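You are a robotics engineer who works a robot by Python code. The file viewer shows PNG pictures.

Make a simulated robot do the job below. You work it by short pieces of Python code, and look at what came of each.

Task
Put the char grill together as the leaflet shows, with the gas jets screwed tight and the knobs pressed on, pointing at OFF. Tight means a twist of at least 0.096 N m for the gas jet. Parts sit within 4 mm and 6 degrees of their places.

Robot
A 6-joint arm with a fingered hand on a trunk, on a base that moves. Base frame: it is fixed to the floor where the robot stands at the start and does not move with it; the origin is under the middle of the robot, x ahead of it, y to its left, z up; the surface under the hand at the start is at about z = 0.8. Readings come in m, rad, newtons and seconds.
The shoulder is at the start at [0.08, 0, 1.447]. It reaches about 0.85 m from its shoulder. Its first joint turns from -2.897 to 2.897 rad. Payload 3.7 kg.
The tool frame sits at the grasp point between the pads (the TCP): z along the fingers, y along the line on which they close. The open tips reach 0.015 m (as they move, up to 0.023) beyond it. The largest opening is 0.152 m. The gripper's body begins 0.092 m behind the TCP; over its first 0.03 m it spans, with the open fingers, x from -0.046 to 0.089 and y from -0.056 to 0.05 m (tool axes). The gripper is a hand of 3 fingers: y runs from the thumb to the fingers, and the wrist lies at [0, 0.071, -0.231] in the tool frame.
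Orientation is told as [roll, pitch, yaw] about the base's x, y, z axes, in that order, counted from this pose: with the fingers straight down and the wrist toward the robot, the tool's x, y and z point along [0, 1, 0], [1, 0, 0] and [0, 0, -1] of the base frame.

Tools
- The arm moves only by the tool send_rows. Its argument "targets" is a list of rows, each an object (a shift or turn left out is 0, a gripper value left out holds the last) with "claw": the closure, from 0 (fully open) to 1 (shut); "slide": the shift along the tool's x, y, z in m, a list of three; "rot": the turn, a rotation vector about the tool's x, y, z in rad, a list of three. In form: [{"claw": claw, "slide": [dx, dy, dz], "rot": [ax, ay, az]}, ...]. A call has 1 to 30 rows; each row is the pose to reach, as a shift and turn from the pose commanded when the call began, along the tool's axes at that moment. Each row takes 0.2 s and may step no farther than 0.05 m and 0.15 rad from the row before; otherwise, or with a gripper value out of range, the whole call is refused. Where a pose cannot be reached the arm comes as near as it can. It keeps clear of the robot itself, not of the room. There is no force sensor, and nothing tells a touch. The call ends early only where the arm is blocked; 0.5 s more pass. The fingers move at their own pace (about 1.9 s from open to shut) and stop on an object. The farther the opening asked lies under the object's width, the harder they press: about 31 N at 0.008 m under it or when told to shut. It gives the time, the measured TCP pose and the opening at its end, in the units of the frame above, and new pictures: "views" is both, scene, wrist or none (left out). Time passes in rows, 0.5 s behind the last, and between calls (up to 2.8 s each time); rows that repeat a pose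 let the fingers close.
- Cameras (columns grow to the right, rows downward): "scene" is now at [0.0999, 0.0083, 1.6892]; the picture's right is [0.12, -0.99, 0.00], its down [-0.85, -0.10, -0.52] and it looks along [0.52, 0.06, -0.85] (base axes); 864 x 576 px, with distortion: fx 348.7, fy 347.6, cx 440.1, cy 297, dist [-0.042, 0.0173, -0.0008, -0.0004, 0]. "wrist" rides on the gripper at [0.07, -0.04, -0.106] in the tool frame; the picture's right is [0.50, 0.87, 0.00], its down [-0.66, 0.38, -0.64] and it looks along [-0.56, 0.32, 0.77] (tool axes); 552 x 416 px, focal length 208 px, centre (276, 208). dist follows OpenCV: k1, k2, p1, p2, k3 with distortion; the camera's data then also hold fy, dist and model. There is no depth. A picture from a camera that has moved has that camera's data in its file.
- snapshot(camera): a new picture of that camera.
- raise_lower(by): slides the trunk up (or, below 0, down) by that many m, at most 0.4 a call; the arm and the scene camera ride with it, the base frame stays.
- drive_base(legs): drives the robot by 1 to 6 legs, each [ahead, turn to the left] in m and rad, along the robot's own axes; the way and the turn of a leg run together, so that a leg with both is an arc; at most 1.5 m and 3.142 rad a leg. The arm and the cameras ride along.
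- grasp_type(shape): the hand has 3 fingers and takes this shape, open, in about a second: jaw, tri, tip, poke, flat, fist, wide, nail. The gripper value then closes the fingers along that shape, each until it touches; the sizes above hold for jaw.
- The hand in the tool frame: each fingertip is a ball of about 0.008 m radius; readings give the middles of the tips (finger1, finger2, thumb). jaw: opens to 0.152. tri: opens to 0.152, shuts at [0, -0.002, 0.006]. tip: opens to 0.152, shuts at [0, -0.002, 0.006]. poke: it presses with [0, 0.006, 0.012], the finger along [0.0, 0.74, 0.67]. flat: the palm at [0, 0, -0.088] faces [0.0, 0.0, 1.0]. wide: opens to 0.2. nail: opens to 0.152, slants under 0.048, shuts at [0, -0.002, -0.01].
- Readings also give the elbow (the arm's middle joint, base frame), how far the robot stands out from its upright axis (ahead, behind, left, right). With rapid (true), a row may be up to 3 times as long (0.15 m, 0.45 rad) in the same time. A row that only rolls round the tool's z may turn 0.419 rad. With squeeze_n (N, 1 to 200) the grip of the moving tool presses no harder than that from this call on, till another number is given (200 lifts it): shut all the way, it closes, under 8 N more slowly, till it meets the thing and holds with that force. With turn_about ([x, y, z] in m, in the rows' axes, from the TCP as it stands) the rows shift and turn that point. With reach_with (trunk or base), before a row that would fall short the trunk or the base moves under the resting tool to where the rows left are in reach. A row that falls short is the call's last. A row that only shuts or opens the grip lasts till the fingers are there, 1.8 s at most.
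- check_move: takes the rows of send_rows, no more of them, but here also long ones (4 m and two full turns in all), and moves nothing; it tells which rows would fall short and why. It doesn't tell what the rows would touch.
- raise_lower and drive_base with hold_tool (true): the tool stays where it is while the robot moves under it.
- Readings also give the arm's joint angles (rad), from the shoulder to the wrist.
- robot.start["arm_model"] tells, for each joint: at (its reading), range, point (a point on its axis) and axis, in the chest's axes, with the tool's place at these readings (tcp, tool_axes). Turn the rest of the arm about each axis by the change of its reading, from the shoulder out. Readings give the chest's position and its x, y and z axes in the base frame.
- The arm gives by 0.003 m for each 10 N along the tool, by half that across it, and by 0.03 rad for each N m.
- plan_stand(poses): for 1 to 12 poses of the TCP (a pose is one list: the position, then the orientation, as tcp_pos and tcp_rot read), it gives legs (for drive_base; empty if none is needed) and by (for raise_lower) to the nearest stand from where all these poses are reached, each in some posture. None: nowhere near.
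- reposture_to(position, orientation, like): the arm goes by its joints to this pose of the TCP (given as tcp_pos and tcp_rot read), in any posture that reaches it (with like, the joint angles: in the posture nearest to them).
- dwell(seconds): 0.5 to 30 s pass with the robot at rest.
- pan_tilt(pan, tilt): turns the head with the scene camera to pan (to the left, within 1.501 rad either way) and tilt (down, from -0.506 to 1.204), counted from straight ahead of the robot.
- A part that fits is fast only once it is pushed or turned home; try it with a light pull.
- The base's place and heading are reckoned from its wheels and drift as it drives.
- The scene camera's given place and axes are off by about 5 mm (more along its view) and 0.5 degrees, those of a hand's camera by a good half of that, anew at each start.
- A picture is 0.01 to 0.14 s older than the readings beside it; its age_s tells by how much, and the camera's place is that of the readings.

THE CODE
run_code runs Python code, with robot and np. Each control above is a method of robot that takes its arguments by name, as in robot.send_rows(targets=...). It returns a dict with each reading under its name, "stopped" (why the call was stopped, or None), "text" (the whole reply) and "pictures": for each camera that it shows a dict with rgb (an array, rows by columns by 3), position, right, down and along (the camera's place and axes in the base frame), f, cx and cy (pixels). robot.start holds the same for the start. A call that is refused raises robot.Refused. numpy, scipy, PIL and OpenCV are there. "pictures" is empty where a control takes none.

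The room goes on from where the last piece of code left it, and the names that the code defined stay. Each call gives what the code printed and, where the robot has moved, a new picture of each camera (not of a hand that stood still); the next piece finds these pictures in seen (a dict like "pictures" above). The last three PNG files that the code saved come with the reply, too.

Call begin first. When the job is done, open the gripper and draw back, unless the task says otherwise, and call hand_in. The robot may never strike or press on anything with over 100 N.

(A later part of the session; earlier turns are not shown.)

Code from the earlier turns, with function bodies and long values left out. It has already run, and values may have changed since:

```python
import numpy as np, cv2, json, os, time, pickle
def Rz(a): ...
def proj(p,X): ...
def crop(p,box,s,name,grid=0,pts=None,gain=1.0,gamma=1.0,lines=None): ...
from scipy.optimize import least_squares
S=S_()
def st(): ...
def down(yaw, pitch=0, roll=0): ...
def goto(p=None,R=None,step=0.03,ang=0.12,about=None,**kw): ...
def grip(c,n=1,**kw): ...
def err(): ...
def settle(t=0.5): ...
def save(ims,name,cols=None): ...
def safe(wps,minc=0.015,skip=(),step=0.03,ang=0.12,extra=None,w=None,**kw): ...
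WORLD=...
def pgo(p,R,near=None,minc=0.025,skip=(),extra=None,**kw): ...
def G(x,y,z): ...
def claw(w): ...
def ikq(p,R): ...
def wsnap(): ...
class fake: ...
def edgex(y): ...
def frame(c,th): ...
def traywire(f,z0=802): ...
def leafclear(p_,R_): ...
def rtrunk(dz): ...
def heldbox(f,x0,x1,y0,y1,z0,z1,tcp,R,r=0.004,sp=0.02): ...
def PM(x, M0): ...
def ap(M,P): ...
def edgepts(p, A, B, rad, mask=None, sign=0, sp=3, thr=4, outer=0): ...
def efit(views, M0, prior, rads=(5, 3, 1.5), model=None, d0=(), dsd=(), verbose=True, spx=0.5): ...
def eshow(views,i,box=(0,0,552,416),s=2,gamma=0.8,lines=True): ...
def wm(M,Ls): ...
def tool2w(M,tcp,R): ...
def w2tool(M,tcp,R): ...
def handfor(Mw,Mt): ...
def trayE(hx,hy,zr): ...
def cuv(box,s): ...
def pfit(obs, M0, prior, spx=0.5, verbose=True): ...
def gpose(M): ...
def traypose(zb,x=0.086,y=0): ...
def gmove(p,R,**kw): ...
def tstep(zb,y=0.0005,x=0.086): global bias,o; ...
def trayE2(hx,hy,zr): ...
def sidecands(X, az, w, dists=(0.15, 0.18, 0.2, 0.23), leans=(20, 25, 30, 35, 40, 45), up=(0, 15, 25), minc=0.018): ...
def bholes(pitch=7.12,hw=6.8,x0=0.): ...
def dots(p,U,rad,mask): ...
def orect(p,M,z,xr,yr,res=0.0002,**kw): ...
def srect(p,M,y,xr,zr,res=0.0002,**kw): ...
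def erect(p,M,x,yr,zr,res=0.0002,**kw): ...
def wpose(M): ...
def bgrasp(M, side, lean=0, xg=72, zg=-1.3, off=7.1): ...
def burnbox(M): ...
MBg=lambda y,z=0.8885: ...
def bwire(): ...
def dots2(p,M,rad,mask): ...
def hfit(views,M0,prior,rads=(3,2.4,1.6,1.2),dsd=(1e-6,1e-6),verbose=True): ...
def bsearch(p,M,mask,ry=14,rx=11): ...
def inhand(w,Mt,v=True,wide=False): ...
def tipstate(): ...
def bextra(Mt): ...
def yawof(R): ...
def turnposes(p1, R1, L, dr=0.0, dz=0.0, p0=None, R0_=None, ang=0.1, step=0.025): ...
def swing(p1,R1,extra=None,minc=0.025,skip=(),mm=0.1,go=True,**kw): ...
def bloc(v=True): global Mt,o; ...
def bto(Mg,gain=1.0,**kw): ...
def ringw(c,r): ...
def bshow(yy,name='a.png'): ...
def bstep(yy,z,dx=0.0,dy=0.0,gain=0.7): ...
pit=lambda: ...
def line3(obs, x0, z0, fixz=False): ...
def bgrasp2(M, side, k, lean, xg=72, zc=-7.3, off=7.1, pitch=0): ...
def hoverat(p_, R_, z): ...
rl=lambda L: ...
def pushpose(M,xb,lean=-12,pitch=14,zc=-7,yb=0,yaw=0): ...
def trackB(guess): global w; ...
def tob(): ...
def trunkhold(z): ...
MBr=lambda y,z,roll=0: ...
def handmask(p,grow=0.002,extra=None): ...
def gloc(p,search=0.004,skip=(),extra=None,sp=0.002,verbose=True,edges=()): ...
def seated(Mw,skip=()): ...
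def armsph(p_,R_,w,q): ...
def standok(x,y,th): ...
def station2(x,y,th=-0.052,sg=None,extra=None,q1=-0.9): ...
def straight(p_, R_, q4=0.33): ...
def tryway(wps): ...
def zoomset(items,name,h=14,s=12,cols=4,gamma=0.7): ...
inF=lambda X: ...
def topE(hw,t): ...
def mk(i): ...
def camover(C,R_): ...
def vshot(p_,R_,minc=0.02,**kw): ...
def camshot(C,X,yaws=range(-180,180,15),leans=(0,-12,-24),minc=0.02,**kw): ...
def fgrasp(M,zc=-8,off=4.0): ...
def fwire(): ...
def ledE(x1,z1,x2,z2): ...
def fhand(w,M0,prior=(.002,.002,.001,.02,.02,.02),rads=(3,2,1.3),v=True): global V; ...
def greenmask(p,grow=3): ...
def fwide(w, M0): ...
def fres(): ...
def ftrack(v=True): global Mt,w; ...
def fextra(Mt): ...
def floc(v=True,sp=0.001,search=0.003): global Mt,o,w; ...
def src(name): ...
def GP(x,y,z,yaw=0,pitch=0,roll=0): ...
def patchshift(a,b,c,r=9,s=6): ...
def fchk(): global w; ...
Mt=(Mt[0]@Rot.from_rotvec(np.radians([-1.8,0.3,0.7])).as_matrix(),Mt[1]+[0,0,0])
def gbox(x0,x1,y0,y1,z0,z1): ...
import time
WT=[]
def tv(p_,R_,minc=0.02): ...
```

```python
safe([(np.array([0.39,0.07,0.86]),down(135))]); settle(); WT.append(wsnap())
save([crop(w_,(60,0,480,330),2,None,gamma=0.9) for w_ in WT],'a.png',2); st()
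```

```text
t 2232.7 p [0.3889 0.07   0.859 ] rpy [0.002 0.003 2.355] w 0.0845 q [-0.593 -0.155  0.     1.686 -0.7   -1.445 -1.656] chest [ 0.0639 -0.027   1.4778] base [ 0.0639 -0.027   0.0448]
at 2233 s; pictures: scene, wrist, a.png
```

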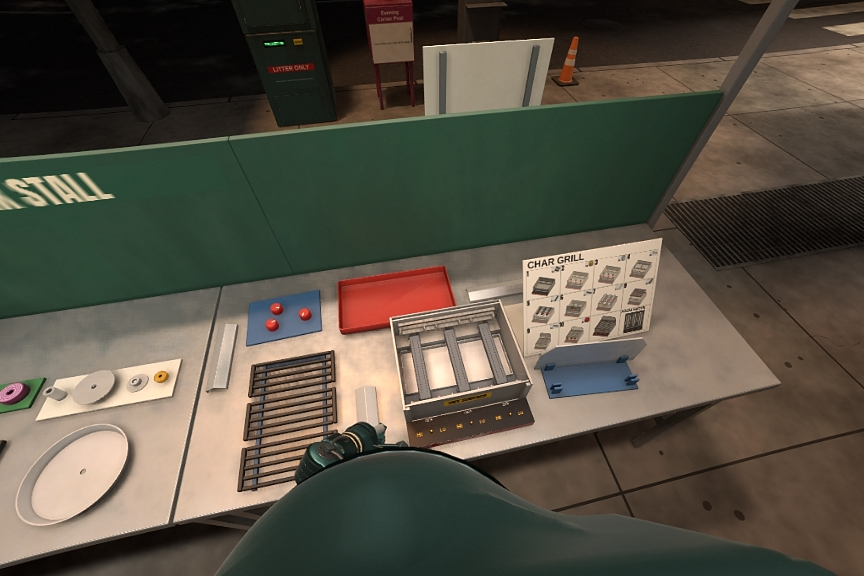

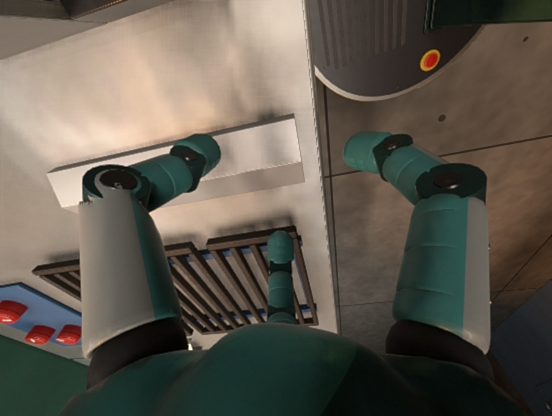

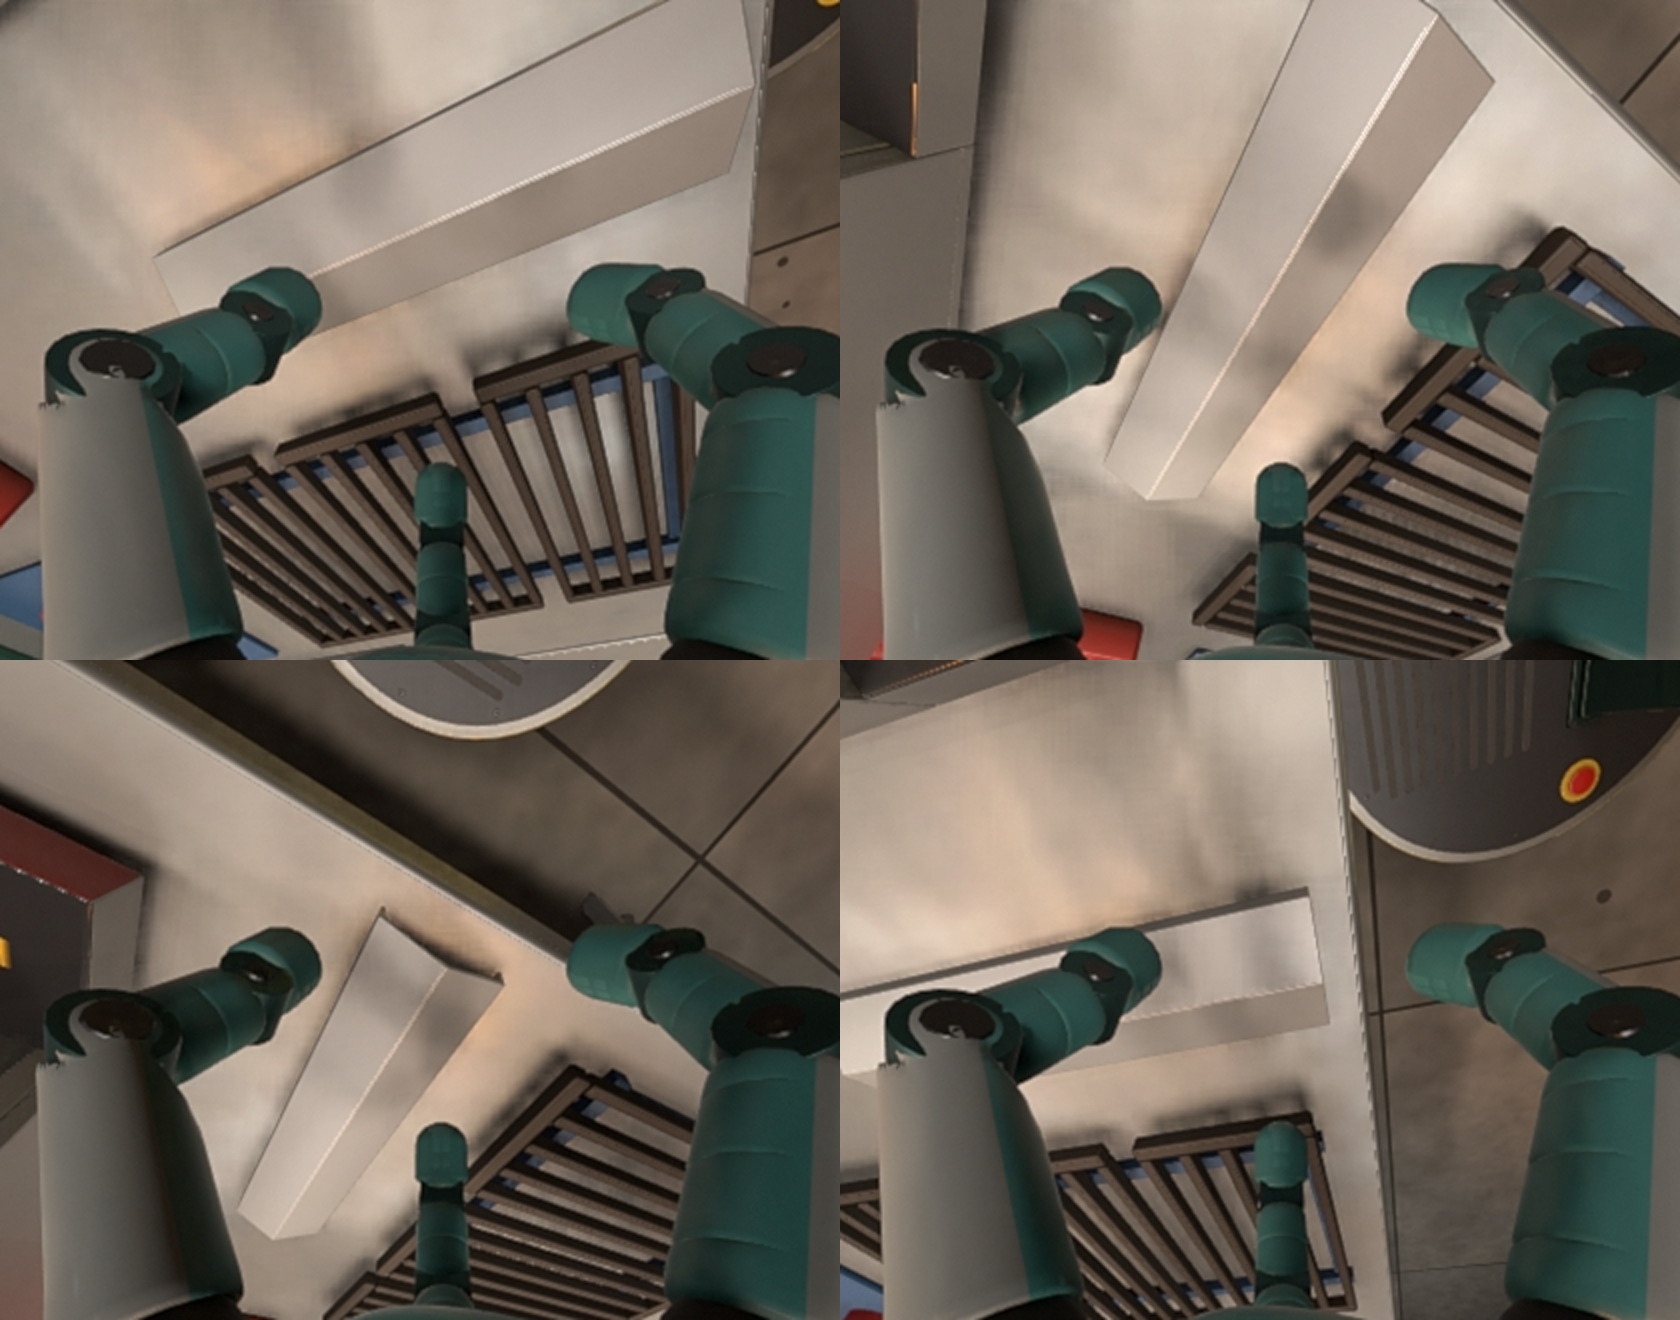

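```python
def tuv(i,X,Y): return np.array([60+(X-840*(i%2)+.5)/2-.5,(Y-660*(i//2)+.5)/2-.5])
pts=[(0,-1,0,'r',752,85),(0,-1,1,'e',730,172),(0,1,-1,'e',156,258),(1,-1,0,'r',1437,14),(1,-1,1,'e',1494,80),(1,1,-1,'e',1104,463),(1,1,0,'r',1147,499),(1,1,1,'e',1199,496),
(2,-1,-1,'e',379,916),(2,-1,-1,'b',382,907),(2,-1,0,'r',447,967),(2,-1,1,'e',503,985),(2,-1,1,'b',499,973),(2,1,-1,'e',239,1214),(2,1,0,'r',276,1239),(2,1,1,'e',316,1234),(3,-1,-1,'e',1309,896),(3,-1,-1,'b',1307,888),(3,-1,0,'r',1322,982),(3,-1,1,'e',1327,1022)]
def f_(x):
    M=(Rz(x[3]),x[:3]); hl,hw,hs,hr=x[4:]
    return np.concatenate([proj(WT[i],ap(M,(sx*hl,sy*hw,{'r':hr,'e':hs,'b':0}[k])))[0]-tuv(i,X,Y) for i,sx,sy,k,X,Y in pts])
s=least_squares(f_,[0.485,0.062,0.80,-0.045,108,27,9,22],x_scale=[.001,.001,.001,.01,1,1,1,1]); print(np.round(s.x,4),np.round(s.fun,1))
MT=(Rz(s.x[3]),s.x[:3].copy()); TD=s.x[4:].copy()
def tentE(hl,hw,hs,hr,skirt=0):
    E=[((-hl,y,hs),(hl,y,hs)) for y in (hw,-hw)]+[((-hl,0,hr),(hl,0,hr))]+[((x,y,hs),(x,0,hr)) for x in (hl,-hl) for y in (hw,-hw)]
    if skirt: E.append(((-hl,skirt*hw,0),(hl,skirt*hw,0)))
    return E
V=[(w_,(lambda *d,k=k:tentE(*d,skirt=k)),greenmask(w_)) for w_,k in zip(WT,(0,0,0,-1))]
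MT2=efit(V,MT,(.002,.002,.002,.003,.003,.02),rads=(2,1.5,1.2),d0=TD,dsd=(2,2,2,2),verbose=2); print(wpose(MT2))
save([eshow(V,i,(60,0,480,330),2) for i in range(4)],'a.png',2)
save([crop(WT[3],(270,100,320,150),16,None),crop(WT[2],(235,115,325,175),10,None)],'b.png')
```

```text
[  0.4805   0.0632   0.7993  -0.0523 108.426   27.3175  11.0275  23.0235] [ 1.5 -1.5 -0.4 -0.7 -0.7  1.1 -0.4  1.  -0.3  2.   0.6  0.8  0.8 -0.3 -0.3  0.4  0.2  0.5  0.1 -0.1 -0.9 -0.1 -0.1  0.1  0.2 -0.1 -0.7 -2.3 -1.1 -0.7  0.9
 -1.3  0.5  0.6  0.6  0.1  0.8 -0.5  1.5  0.9]
efit d [ 0.3 -0.  -1.8] [-0.12 -0.21 -0.23] dims [108.8  28.   12.2  25.5] sd [0.2 0.1 0.6] [0.15 0.09 0.05] [0.2 0.1 0.6 0.6]
   [(0, 0, 68, -0.1), (0, 1, 98, 0.2), (0, 2, 73, 0.4), (0, 4, 10, 0.4), (0, 5, 15, -0.4), (0, 6, 13, -1.0), (1, 0, 84, -0.5), (1, 1, 84, -0.4), (1, 2, 94, -0.1), (1, 3, 8, -0.0), (1, 4, 8, -0.1), (1, 5, 14, -0.2), (1, 6, 2, 0.7), (2, 0, 51, 0.2), (2, 1, 54, 0.3), (2, 2, 53, 0.5), (2, 3, 7, 0.3), (2, 4, 7, -0.3), (2, 5, 10, -0.2), (2, 6, 14, -0.0), (3, 0, 44, -0.1), (3, 1, 68, -0.2), (3, 2, 41, 0.0), (3, 3, 5, -0.3), (3, 4, 12, -0.1), (3, 5, 7, 0.1), (3, 6, 14, -1.3), (3, 7, 63, -0.2)]
(array([480.7,  63.1, 797.5]), array([-0.11, -0.21, -3.23]))
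at 2233 s; pictures: a.png, b.png
```

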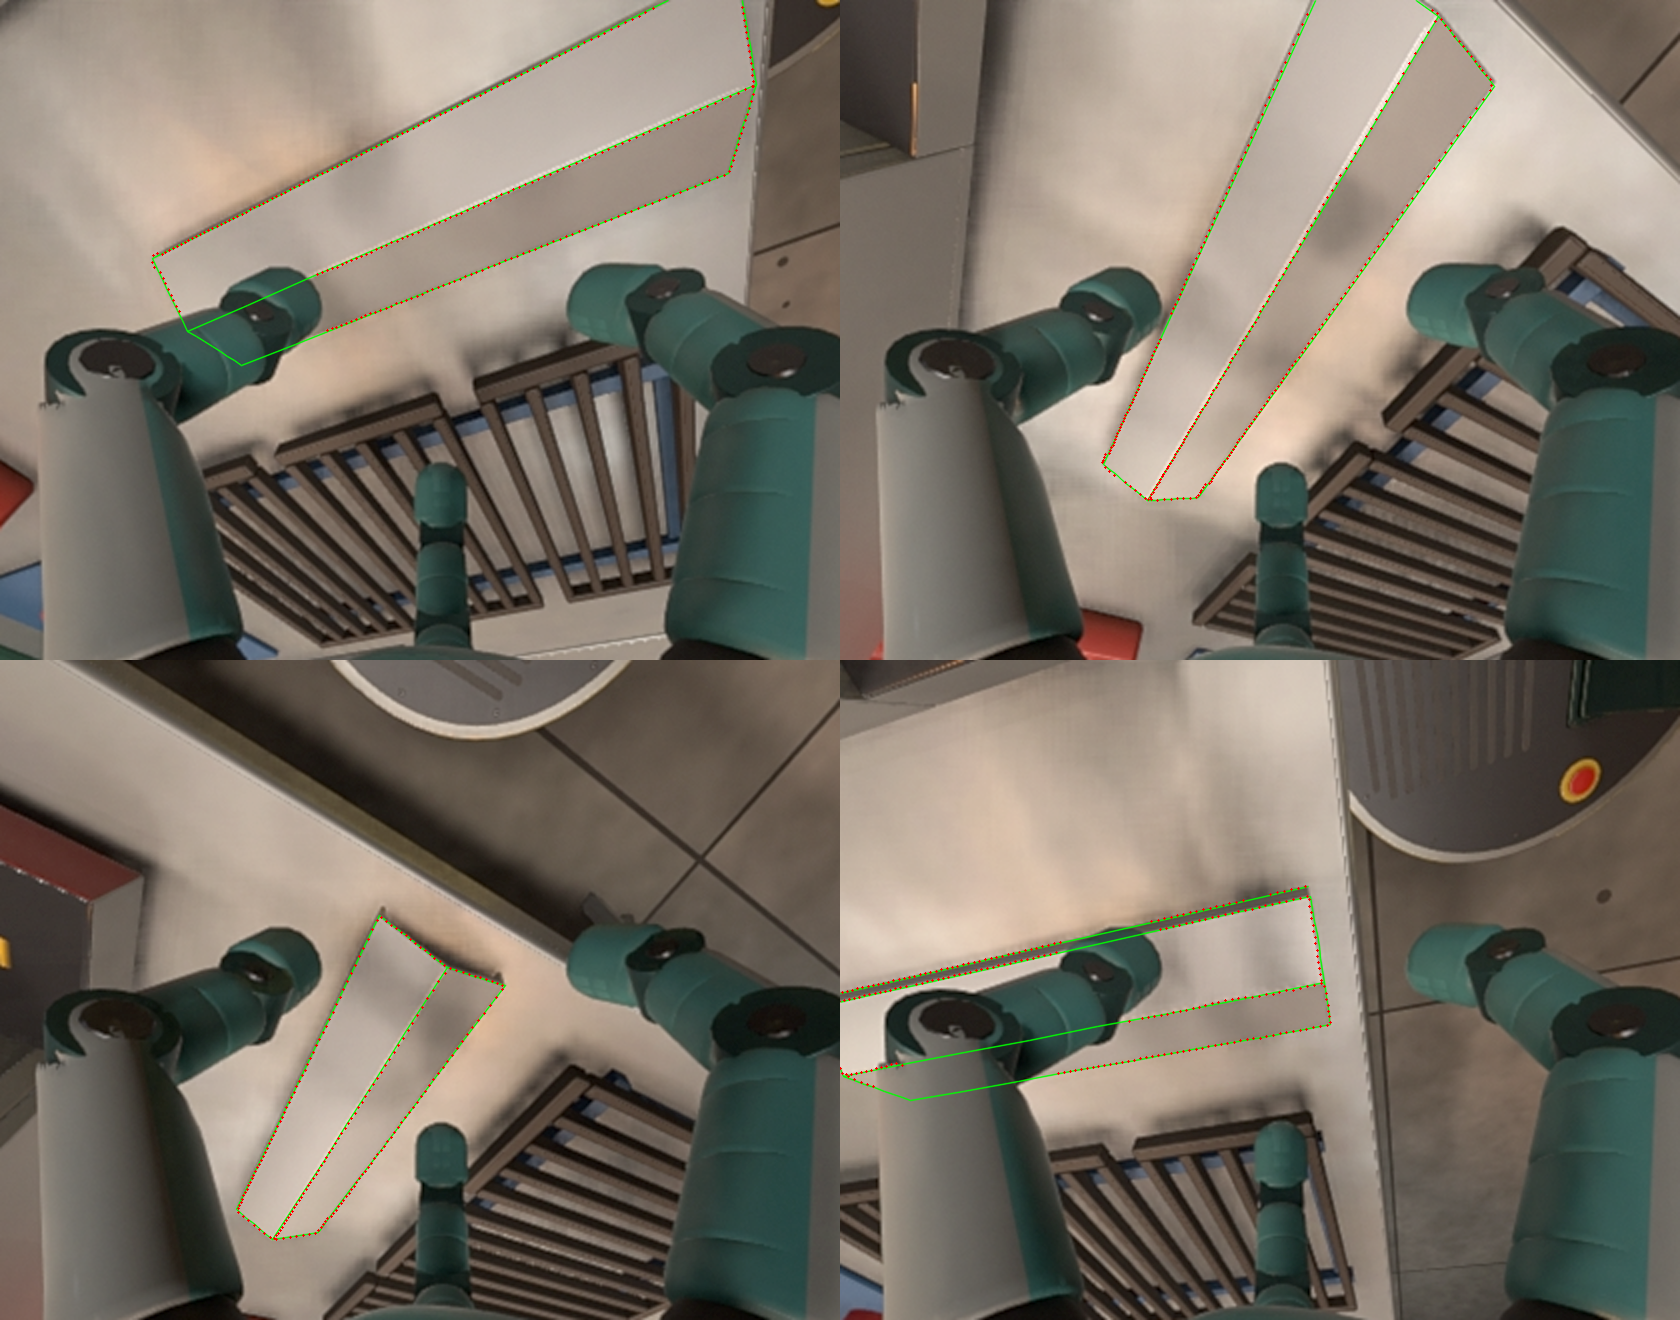

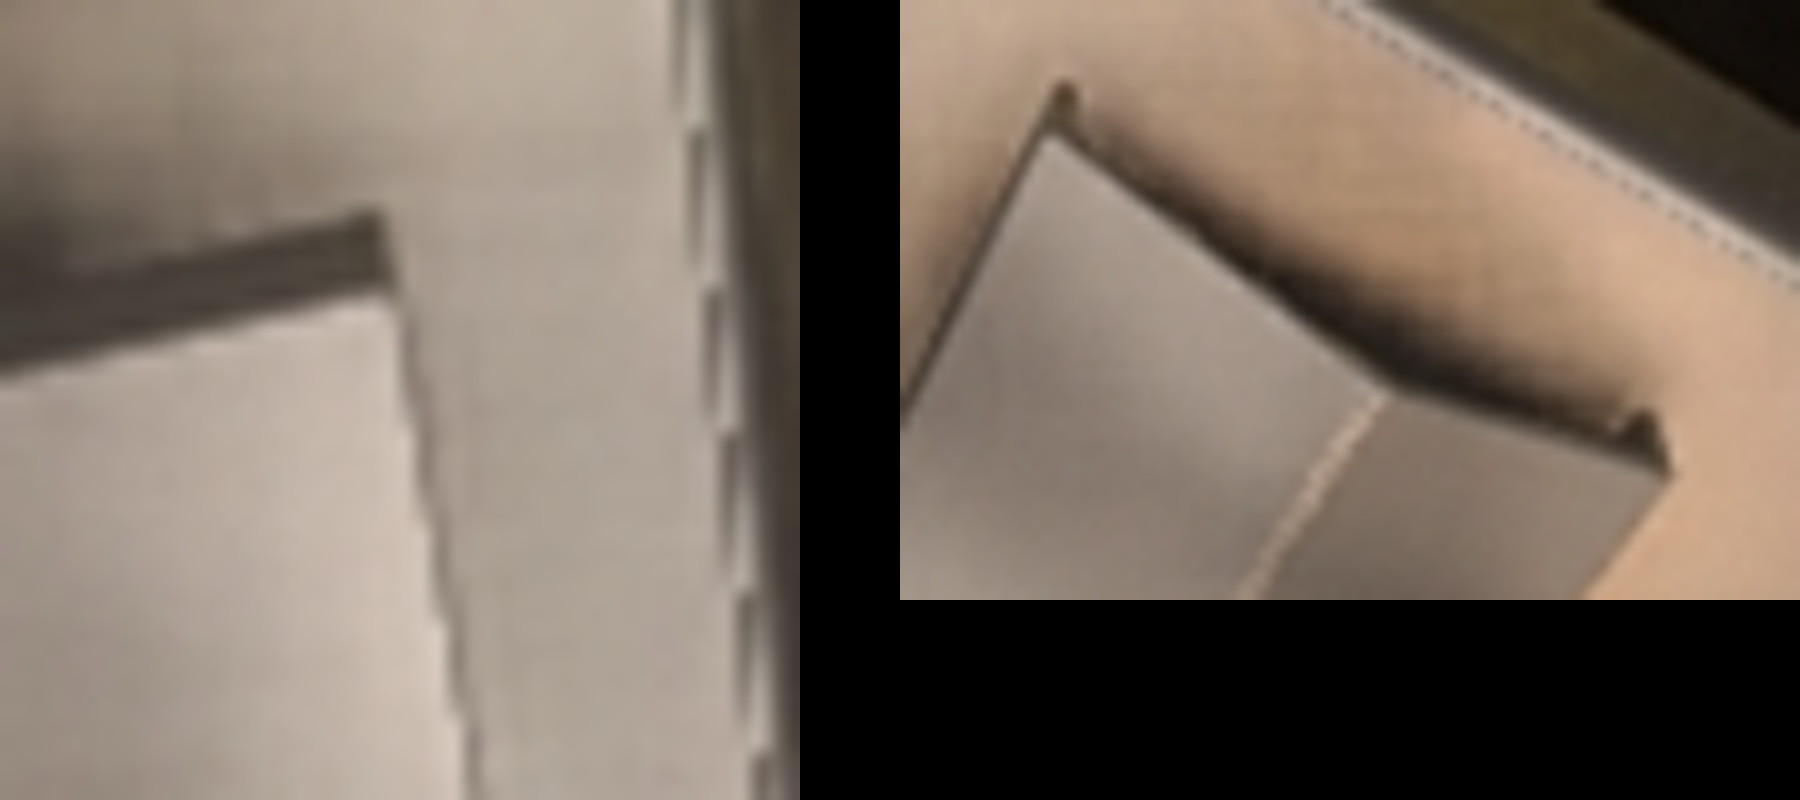

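```python
TD=np.array([108.8,28.0,10.5,23.6]); MT=(Rz(np.radians(-3.23)),np.array([0.4807,0.0631,0.7993]))
def stands(pick,ypick,seat,yseat,xs,ys,zs=(1.478,1.42,1.36),top=5,zh=0.985):
    out=[]
    for x in xs:
        for y in ys:
            if x>0.335+0.052*(y-0.06): continue
            for z in zs:
                with fake(x,y,-0.05,z):
                    P=[(np.r_[pick,0.8135],ypick),(np.r_[pick,zh],ypick),(np.r_[seat,zh],yseat),(np.r_[seat,0.904],yseat)]
                    r=[ikq(p_,down(a)) for p_,a in P]; m=min(a[1] for a in r)
                    if m>0 and np.sign(r[1][0][6])==np.sign(r[2][0][6]): out.append((round(float(m),2),round(float(x),3),round(float(y),3),z))
    return sorted(out,reverse=True)[:top]
sM=G(0.078,0,0)[:2]; sL=G(0.078,0.102,0)[:2]; sR=G(0.078,-0.102,0)[:2]
xs=np.arange(0.12,0.34,0.035)
for a,b in ((178,87),(178,-93),(-2,87),(-2,-93)):
    print('C',a,b,'M',stands((0.827,-0.425),a,sM,b,xs,np.arange(-0.7,0.01,0.07),top=3),'R',stands((0.827,-0.425),a,sR,b,xs,np.arange(-0.7,0.01,0.07),top=3) if b<0 else '')
for a,b in ((86,87),(-94,87),(-94,-93)):
    print('B',a,b,'L',stands((0.80,0.452),a,sL,b,xs,np.arange(0,0.4,0.05),top=4),'M',stands((0.80,0.452),a,sM,b,xs,np.arange(0,0.4,0.05),top=3))
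for z in (1.478,1.44,1.40):
    with fake(0.0639,-0.027,0.0448,z): print(z,[round(float(ikq(np.r_[p_,zz],down(-93))[1]),2) for p_,zz in (((0.481,0.05),0.8135),((0.481,0.05),0.985),(sR,0.985),(sR,0.904))])
```

```text
C 178 87 M [] R 
C 178 -93 M [(0.08, 0.295, -0.28, 1.478), (0.0, 0.295, -0.35, 1.478)] R [(0.0, 0.295, -0.35, 1.478)]
C -2 87 M [] R 
C -2 -93 M [] R []
B 86 87 L [] M []
B -94 87 L [] M []
B -94 -93 L [] M []
1.478 [0.52, 0.17, -1.0, -1.0]
1.44 [0.48, 0.06, 0.08, -1.0]
1.4 [0.43, -0.04, -0.07, -1.0]
at 2233 s; pictures: none, as the robot has not moved
```

```python
def reachz(x,y,th,p_,R_,zs=(1.478,1.43,1.38,1.33,1.28,1.23,1.18)):
    best=(-1,None,None)
    for z in zs:
        with fake(x,y,th,z):
            q,m=ikq(p_,R_)
            if m>best[0]: best=(float(m),z,q)
            elif best[0]>0: break
    return best
def stands(pick,ypick,seat,yseat,xs,ys,top=4,zh=0.985,zp=0.8135,zs_=0.904):
    out=[]
    for x in xs:
        for y in ys:
            if x>0.335+0.052*(y-0.06) or standok(x,y,-0.05)<0.02: continue
            r=[]
            for p_,a in [(np.r_[seat,zh],yseat),(np.r_[pick,zh],ypick),(np.r_[pick,zp],ypick),(np.r_[seat,zs_],yseat)]:
                r.append(reachz(x,y,-0.05,p_,down(a)))
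                if r[-1][0]<=0: break
            m=min(a[0] for a in r)
            if m>0: out.append((round(m,2),round(float(x),3),round(float(y),3),[a[1] for a in r],'same' if np.sign(r[0][2][6])==np.sign(r[1][2][6]) else 'diff'))
    return sorted(out,reverse=True)[:top]
t0_=time.time(); xs=np.arange(0.15,0.34,0.045)
for a,b in ((178,87),(178,-93),(-2,-93)):
    print('C',a,b,'M',stands((0.827,-0.425),a,sM,b,xs,np.arange(-0.7,0.01,0.07),top=3),'\n   R',stands((0.827,-0.425),a,sR,b,xs,np.arange(-0.7,0.01,0.07),top=3) if b<0 else '')
for a,b in ((86,87),(-94,-93)):
    print('B',a,b,'L',stands((0.80,0.452),a,sL,b,xs,np.arange(0,0.4,0.05),top=4),'\n   M',stands((0.80,0.452),a,sM,b,xs,np.arange(0,0.4,0.05),top=3))
print(time.time()-t0_)
```

```text
C 178 87 M [(0.26, 0.285, 0.0, [1.478, 1.33, 1.18, 1.38], 'diff'), (0.2, 0.24, -0.07, [1.478, 1.43, 1.23, 1.43], 'diff'), (0.17, 0.33, 0.0, [1.43, 1.43, 1.23, 1.38], 'diff')] 
   R 
C 178 -93 M [(0.51, 0.195, -0.7, [1.478, 1.43, 1.23, 1.38], 'diff'), (0.44, 0.195, -0.63, [1.478, 1.478, 1.33, 1.478], 'diff'), (0.43, 0.24, -0.7, [1.478, 1.478, 1.33, 1.43], 'diff')] 
   R [(0.51, 0.195, -0.7, [1.478, 1.43, 1.23, 1.478], 'diff'), (0.46, 0.24, -0.7, [1.478, 1.478, 1.33, 1.478], 'diff'), (0.44, 0.195, -0.63, [1.478, 1.478, 1.33, 1.478], 'diff')]
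C -2 -93 M [] 
   R []
B 86 87 L [] 
   M []
B -94 -93 L [] 
   M []
22.234832525253296
at 2233 s; pictures: none, as the robot has not moved
```

```python
print('A R',stands((0.481,0.075),-93,sR,-93,np.arange(0.0,0.2,0.04),np.arange(-0.25,0.11,0.05),top=6))
print('A L',stands((0.481,0.05),87,sL,87,np.arange(0.0,0.2,0.04),np.arange(-0.25,0.11,0.05),top=4))
print('B L',stands((0.80,0.452),-94,sL,87,np.arange(0.15,0.34,0.045),np.arange(-0.1,0.3,0.05),top=4))
print('B M',stands((0.80,0.452),-94,sM,87,np.arange(0.15,0.34,0.045),np.arange(-0.1,0.3,0.05),top=4))
print('B A',stands((0.80,0.452),-94,(0.49,0.06),-93,np.arange(0.06,0.34,0.045),np.arange(-0.1,0.7,0.07),top=4,zh=0.87,zs_=0.8135))
```

```text
A R [(0.27, 0.0, -0.25, [1.478, 1.478, 1.38, 1.43], 'same'), (0.26, 0.0, -0.2, [1.478, 1.478, 1.38, 1.43], 'same'), (0.23, 0.0, -0.15, [1.478, 1.478, 1.43, 1.38], 'same'), (0.16, 0.04, -0.1, [1.478, 1.478, 1.478, 1.43], 'same'), (0.16, 0.04, -0.25, [1.478, 1.478, 1.38, 1.478], 'same'), (0.13, 0.04, -0.15, [1.478, 1.478, 1.478, 1.43], 'same')]
A L [(0.12, 0.0, 0.1, [1.478, 1.478, 1.478, 1.38], 'same'), (0.08, 0.04, 0.1, [1.478, 1.478, 1.478, 1.478], 'same'), (0.05, 0.0, 0.05, [1.478, 1.478, 1.478, 1.43], 'same'), (0.04, 0.08, 0.1, [1.478, 1.478, 1.478, 1.478], 'same')]
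B L [(0.41, 0.195, 0.15, [1.478, 1.38, 1.18, 1.478], 'diff'), (0.33, 0.24, 0.1, [1.478, 1.38, 1.23, 1.43], 'diff'), (0.27, 0.285, 0.1, [1.478, 1.478, 1.28, 1.38], 'diff'), (0.23, 0.24, 0.05, [1.478, 1.33, 1.18, 1.43], 'diff')]
B M [(0.59, 0.195, 0.15, [1.478, 1.38, 1.18, 1.478], 'diff'), (0.51, 0.24, 0.1, [1.478, 1.38, 1.23, 1.43], 'diff'), (0.44, 0.285, 0.1, [1.478, 1.478, 1.28, 1.38], 'diff'), (0.42, 0.24, 0.05, [1.478, 1.33, 1.18, 1.43], 'diff')]
B A [(0.15, 0.195, 0.11, [1.478, 1.18, 1.18, 1.478], 'same'), (0.09, 0.24, 0.11, [1.478, 1.28, 1.23, 1.478], 'same'), (0.02, 0.195, 0.18, [1.478, 1.28, 1.23, 1.478], 'same'), (0.0, 0.24, 0.04, [1.478, 1.18, 1.18, 1.478], 'same')]
at 2233 s; pictures: none, as the robot has not moved
```

```python
code='''
def tentE(hl=108.8,hw=28.0,hs=10.5,hr=23.6,skirt=0):
    E=[((-hl,y,hs),(hl,y,hs)) for y in (hw,-hw)]+[((-hl,0,hr),(hl,0,hr))]+[((x,y,hs),(x,0,hr)) for x in (hl,-hl) for y in (hw,-hw)]
    if skirt: E.append(((-hl,skirt*hw,0),(hl,skirt*hw,0)))
    return E
def tgrasp(M,side,off=11.9,z=13.8,xg=0):
    # side +1: pair on the tent's +y
    yaw=np.degrees(np.arctan2(M[0][1,0],M[0][0,0]))+90*side
    return ap(M,(xg,side*off,z))[0],down(yaw)
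def tfit(ws,M0,prior=(.003,.003,.0005,.002,.002,.03),rads=(3,2,1.3),v=1):
    global V
    V=[(w_,tentE(),greenmask(w_)) for w_ in ws]
    return efit(V,M0,prior,rads=rads,verbose=v)
def tbox(M): return (ap(M,(0,0,11.8))[0],np.array([0.109,0.028,0.0118]),M[0].copy())
def tipsin(M): return np.round((S.p+S.tips@S.R.T-M[1])@M[0]*1000,1).tolist()
'''
open('lib30.py','w').write(code); exec(code)
WORLD['tentA']=tbox(MT)
for k in ('tentB','tentC'): c_,h_,R_=WORLD[k]; WORLD[k]=(np.r_[c_[:2],0.8115],np.array([0.11,0.028,0.012]),R_)
pg,Rg=tgrasp(MT,-1)
goto(S.pc+[0.02,0,0.05]); grip(claw(0.096),1)
pgo(pg+[0,0,0.05],Rg); settle(); w=wsnap(); M1=tfit([w],MT); print(wpose(M1)); print(tipstate(),tipsin(M1))
save([eshow(V,0)],'a.png')
```

```text
efit d [-0.1 -0.1  0.9] [0.02 0.08 0.07] dims [] sd [0.1 0.1 0.2] [0.11 0.11 0.11] []
(array([480.6,  63. , 800.2]), array([ 0.02,  0.08, -3.16]))
('w 96.1 r', array([55.8, 55.9, 56. ]), array([6.1, 6. , 6.7])) [[45.6, -39.8, 57.8], [-50.7, -40.4, 57.9], [-2.8, 44.3, 57.4]]
at 2243 s; pictures: scene, wrist, a.png
```

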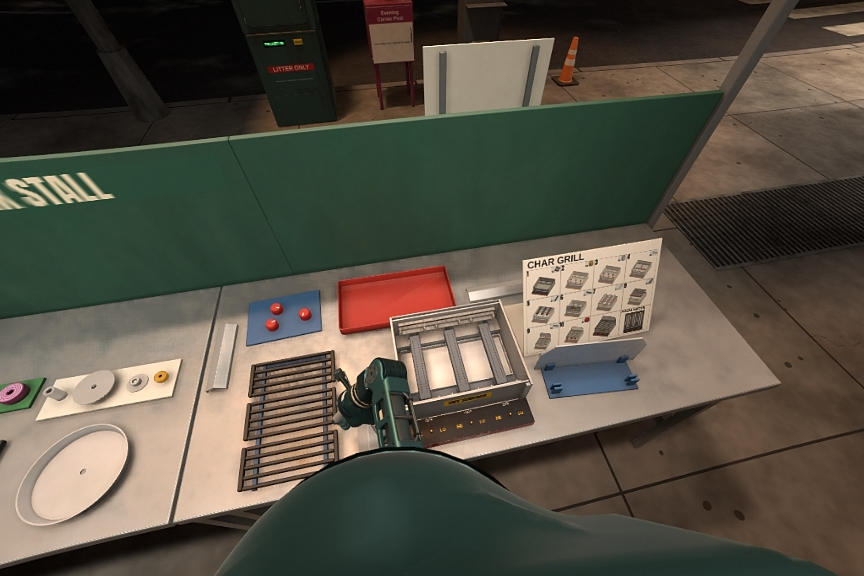

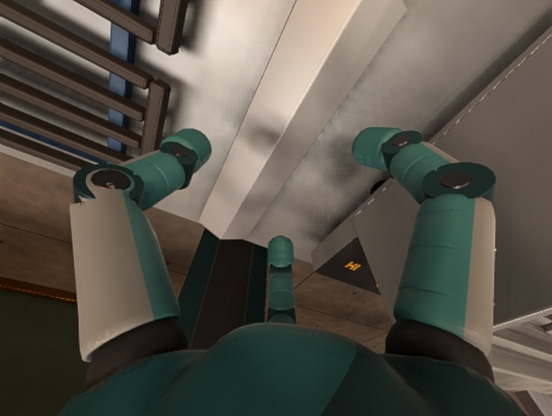

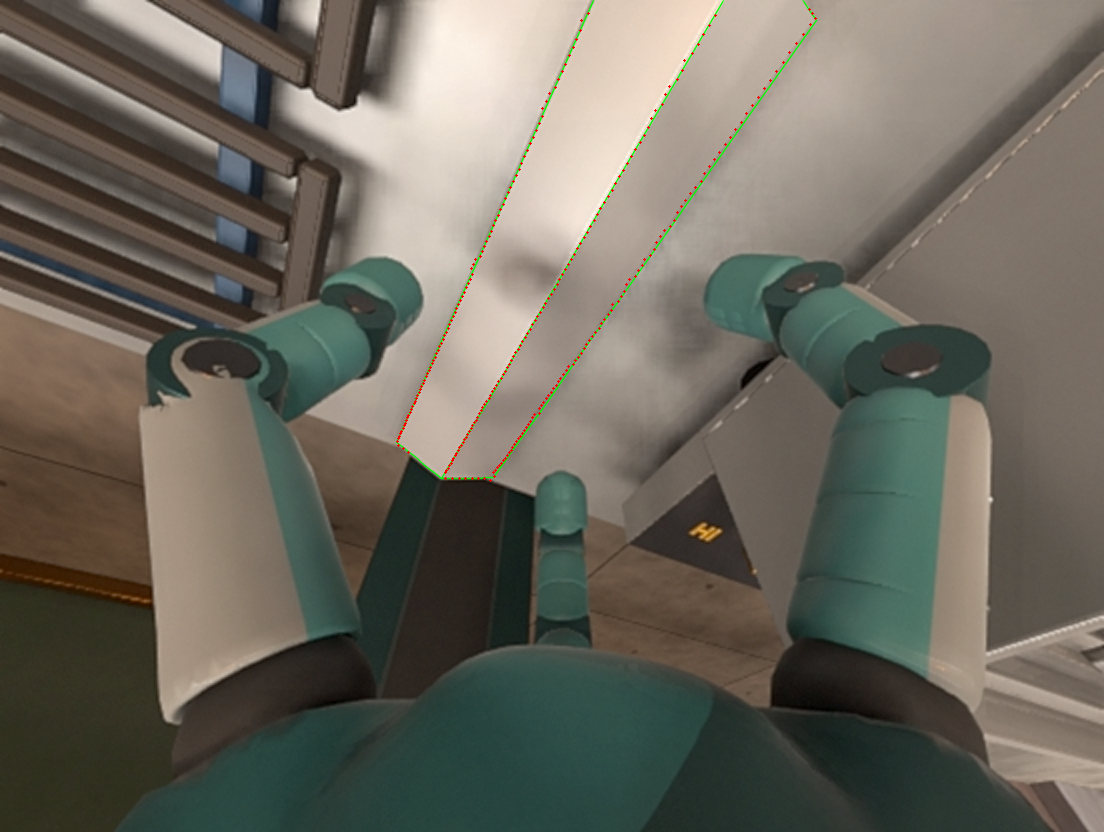

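```python
print(err(), S.p, S.pc, w['tcp'])
goto(pg+[0.0015,0,0.012]); settle(); w=wsnap(); M1=tfit([w],MT); print(wpose(M1),tipsin(M1))
for dz in (0.004,0.002,0.001,0,-0.001):
    goto(pg+[0.0015,0,dz],step=0.004); print(dz,np.round((S.p-S.pc)*1000,1),tipstate(),tipsin(MT))
    if S.p[2]-S.pc[2]>0.0012 and dz<0.0015: break
```

```text
(array([-2.6501,  0.2025,  1.1   ]), array([0.1781, 0.1047, 0.0075])) [0.4774 0.0514 0.8642] [0.48   0.0512 0.8631] [0.4773 0.052  0.8638]
efit d [-1.9 -0.7 -0.5] [0.03 0.03 0.12] dims [] sd [0.2 0.1 0.2] [0.11 0.11 0.09] []
(array([478.8,  62.4, 798.8]), array([ 0.03,  0.03, -3.11])) [[49.8, -37.8, 20.8], [-46.5, -38.3, 21.0], [1.4, 46.3, 20.5]]
0.004 [-1.3  0.3 -0.6] ('w 96.1 r', array([55.8, 55.9, 56. ]), array([6.1, 6. , 6.7])) [[48.4, -39.6, 10.9], [-47.9, -40.3, 11.2], [-0.1, 44.4, 10.7]]
0.002 [-1.2  1.5  0.1] ('w 96.0 r', array([55.8, 56.2, 56. ]), array([6.1, 6.2, 6.7])) [[48.5, -38.4, 9.7], [-48.9, -37.8, 9.7], [0.0, 45.6, 9.3]]
0.001 [-0.9  1.6  0.8] ('w 96.1 r', array([55.8, 56.2, 56. ]), array([6.1, 6.2, 6.7])) [[48.7, -38.4, 9.5], [-48.7, -37.6, 9.6], [0.5, 45.7, 8.7]]
0 [-0.8  1.6  1.7] ('w 96.1 r', array([55.8, 56.2, 56. ]), array([6.1, 6.2, 6.7])) [[48.8, -38.5, 9.5], [-48.6, -37.6, 9.4], [0.6, 45.7, 8.5]]
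at 2246 s; pictures: scene, wrist
```

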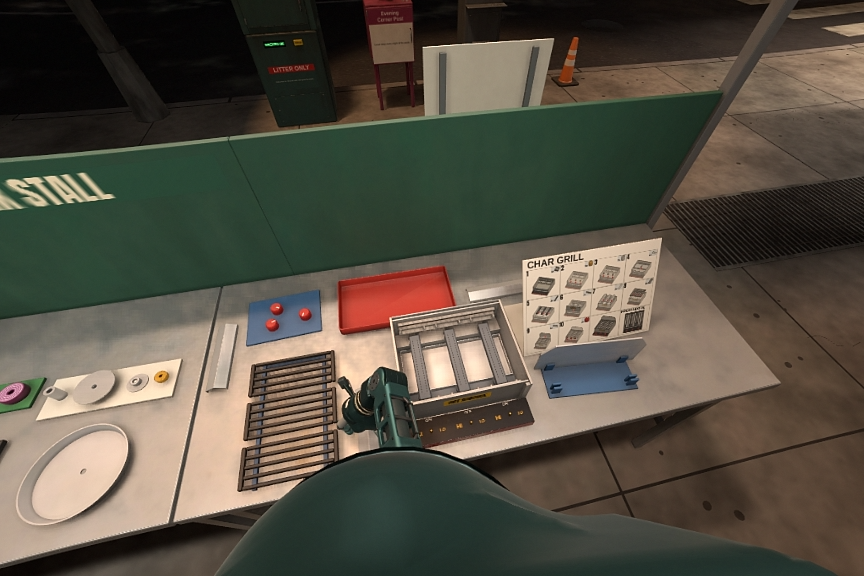

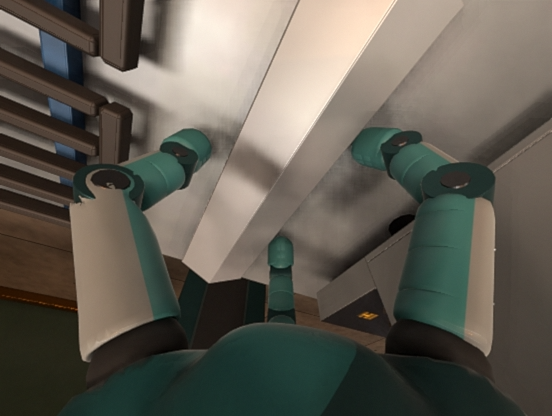

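```python
goto(pg+[0.0015,-0.0005,0.0007]); 
grip(1,3,squeeze_n=5); print(tipstate(),tipsin(MT),np.round((S.p-S.pc)*1000,1))
grip(1,2); print(tipstate(),tipsin(MT))
w=wsnap(); M1=tfit([w],MT,prior=(.003,.003,.001,.02,.01,.03)); print(wpose(M1),tipsin(M1))
save([eshow(V,0)],'a.png')
```

```text
('w 78.1 r', array([46.5, 46.9, 47.3]), array([6.4, 5.5, 5.8])) [[40.7, -35.6, 9.2], [-40.2, -35.6, 10.2], [0.1, 35.1, 9.7]] [-1.   0.2  1.1]
('w 74.2 r', array([44.6, 44.9, 46.4]), array([5.1, 6.1, 5.6])) [[38.7, -34.9, 10.2], [-38.8, -34.4, 9.4], [0.7, 34.2, 9.8]]
efit d [-2.3 -0.1 -0.8] [ 0.26  0.18 -0.03] dims [] sd [0.3 0.1 0.3] [0.38 0.24 0.12] []
(array([478.4,  63. , 798.5]), array([ 0.25,  0.19, -3.26])) [[41.0, -34.5, 11.3], [-36.5, -34.1, 10.2], [3.0, 34.5, 10.4]]
at 2249 s; pictures: scene, wrist, a.png
```

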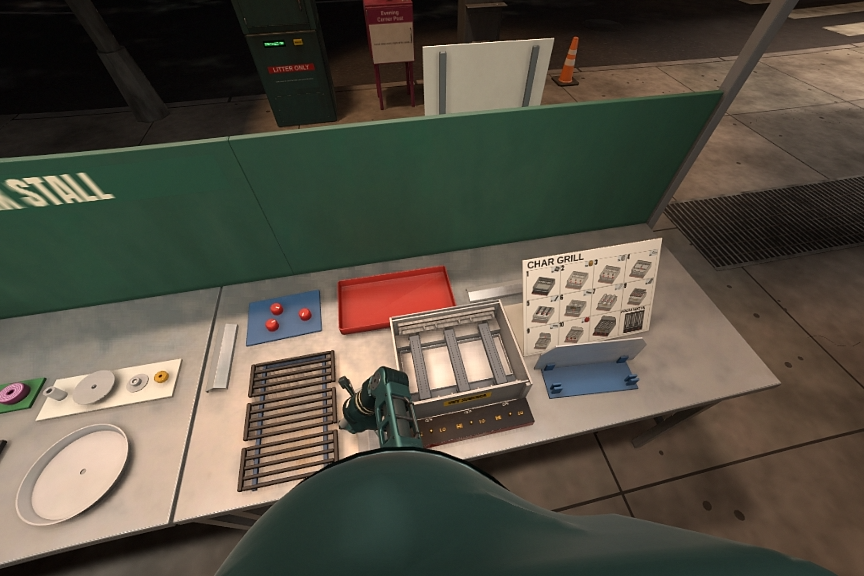

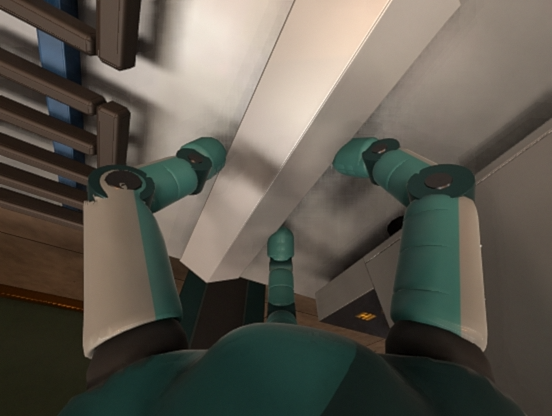

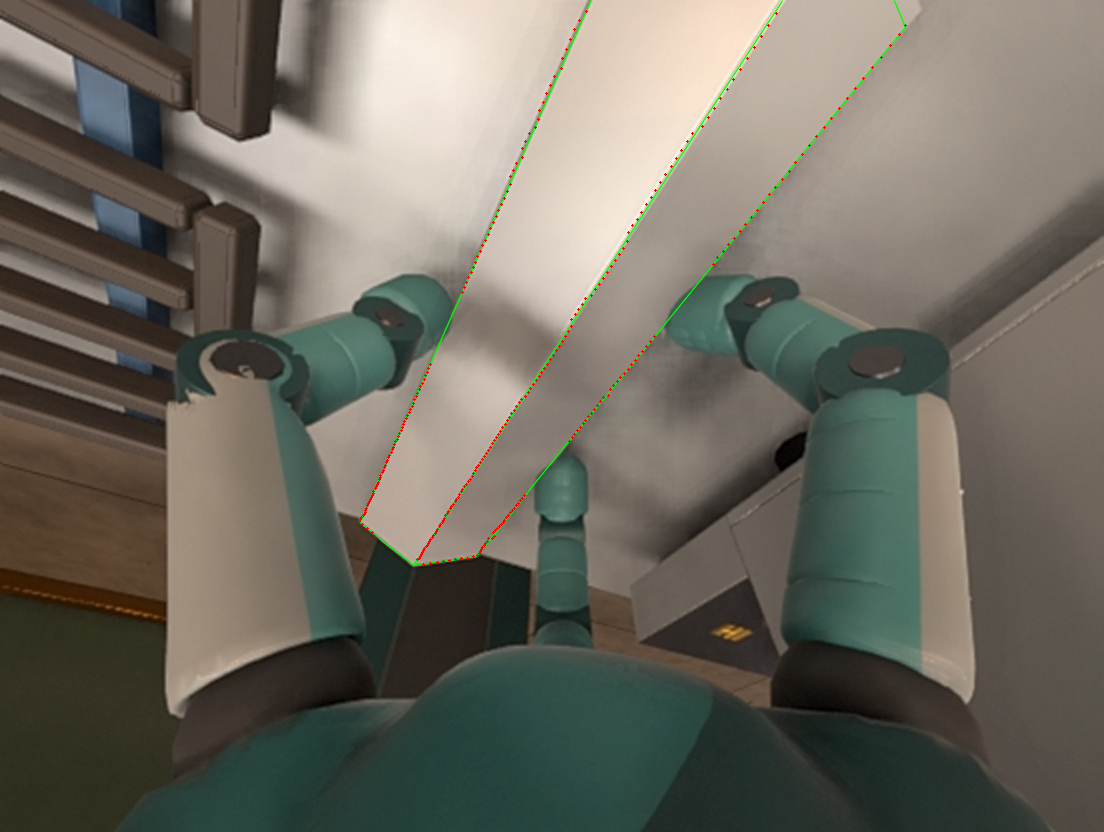

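```python
def ttrack(v=True,rads=(3,2,1.3)):
    global w,Mt,V
    w=wsnap(); M0=tool2w(Mt,w['tcp'],w['R']); M=tfit([w],M0,prior=(.002,.002,.002,.03,.02,.02),rads=rads,v=0); Mt=w2tool(M,w['tcp'],w['R'])
    if v: print(tipstate()[0],'pose',*wpose(M),'tips',np.round((S.tips-Mt[1])@Mt[0]*1000,1).tolist(),[len(o_[2]) for o_ in efit.obs])
    return M
Mt=w2tool((M1[0],M1[1]+[0.0025,0,0.0008]),w['tcp'],w['R']); ttrack()
grip(1,2,squeeze_n=8); ttrack()
goto(S.pc+[0,0,0.005],step=0.002); ttrack()
settle(2); ttrack()
save([eshow(V,0)],'a.png')
```

```text
w 74.2 r pose [479.   62.9 798.6] [ 0.33  0.35 -3.31] tips [[40.0, -34.7, 11.4], [-37.5, -34.4, 10.1], [1.9, 34.3, 10.3]] [101, 82, 121, 1, 3, 9]
w 73.5 r pose [477.6  63.5 798.5] [-0.03 -0.05 -3.18] tips [[39.4, -33.6, 11.3], [-34.0, -33.3, 10.3], [3.7, 34.2, 9.8]] [100, 82, 119, 4, 9]
w 73.0 r pose [476.3  63.5 800.7] [-0.09  0.03 -3.03] tips [[39.8, -34.5, 10.0], [-31.6, -33.6, 11.1], [4.5, 33.8, 10.3]] [97, 82, 119, 1, 3, 9]
w 73.2 r pose [476.9  63.5 801.3] [-0.32 -0.33 -2.99] tips [[39.7, -34.7, 10.9], [-33.6, -34.1, 11.3], [4.3, 33.8, 10.2]] [97, 81, 120, 1, 3, 9]
at 2253 s; pictures: scene, wrist, a.png
```

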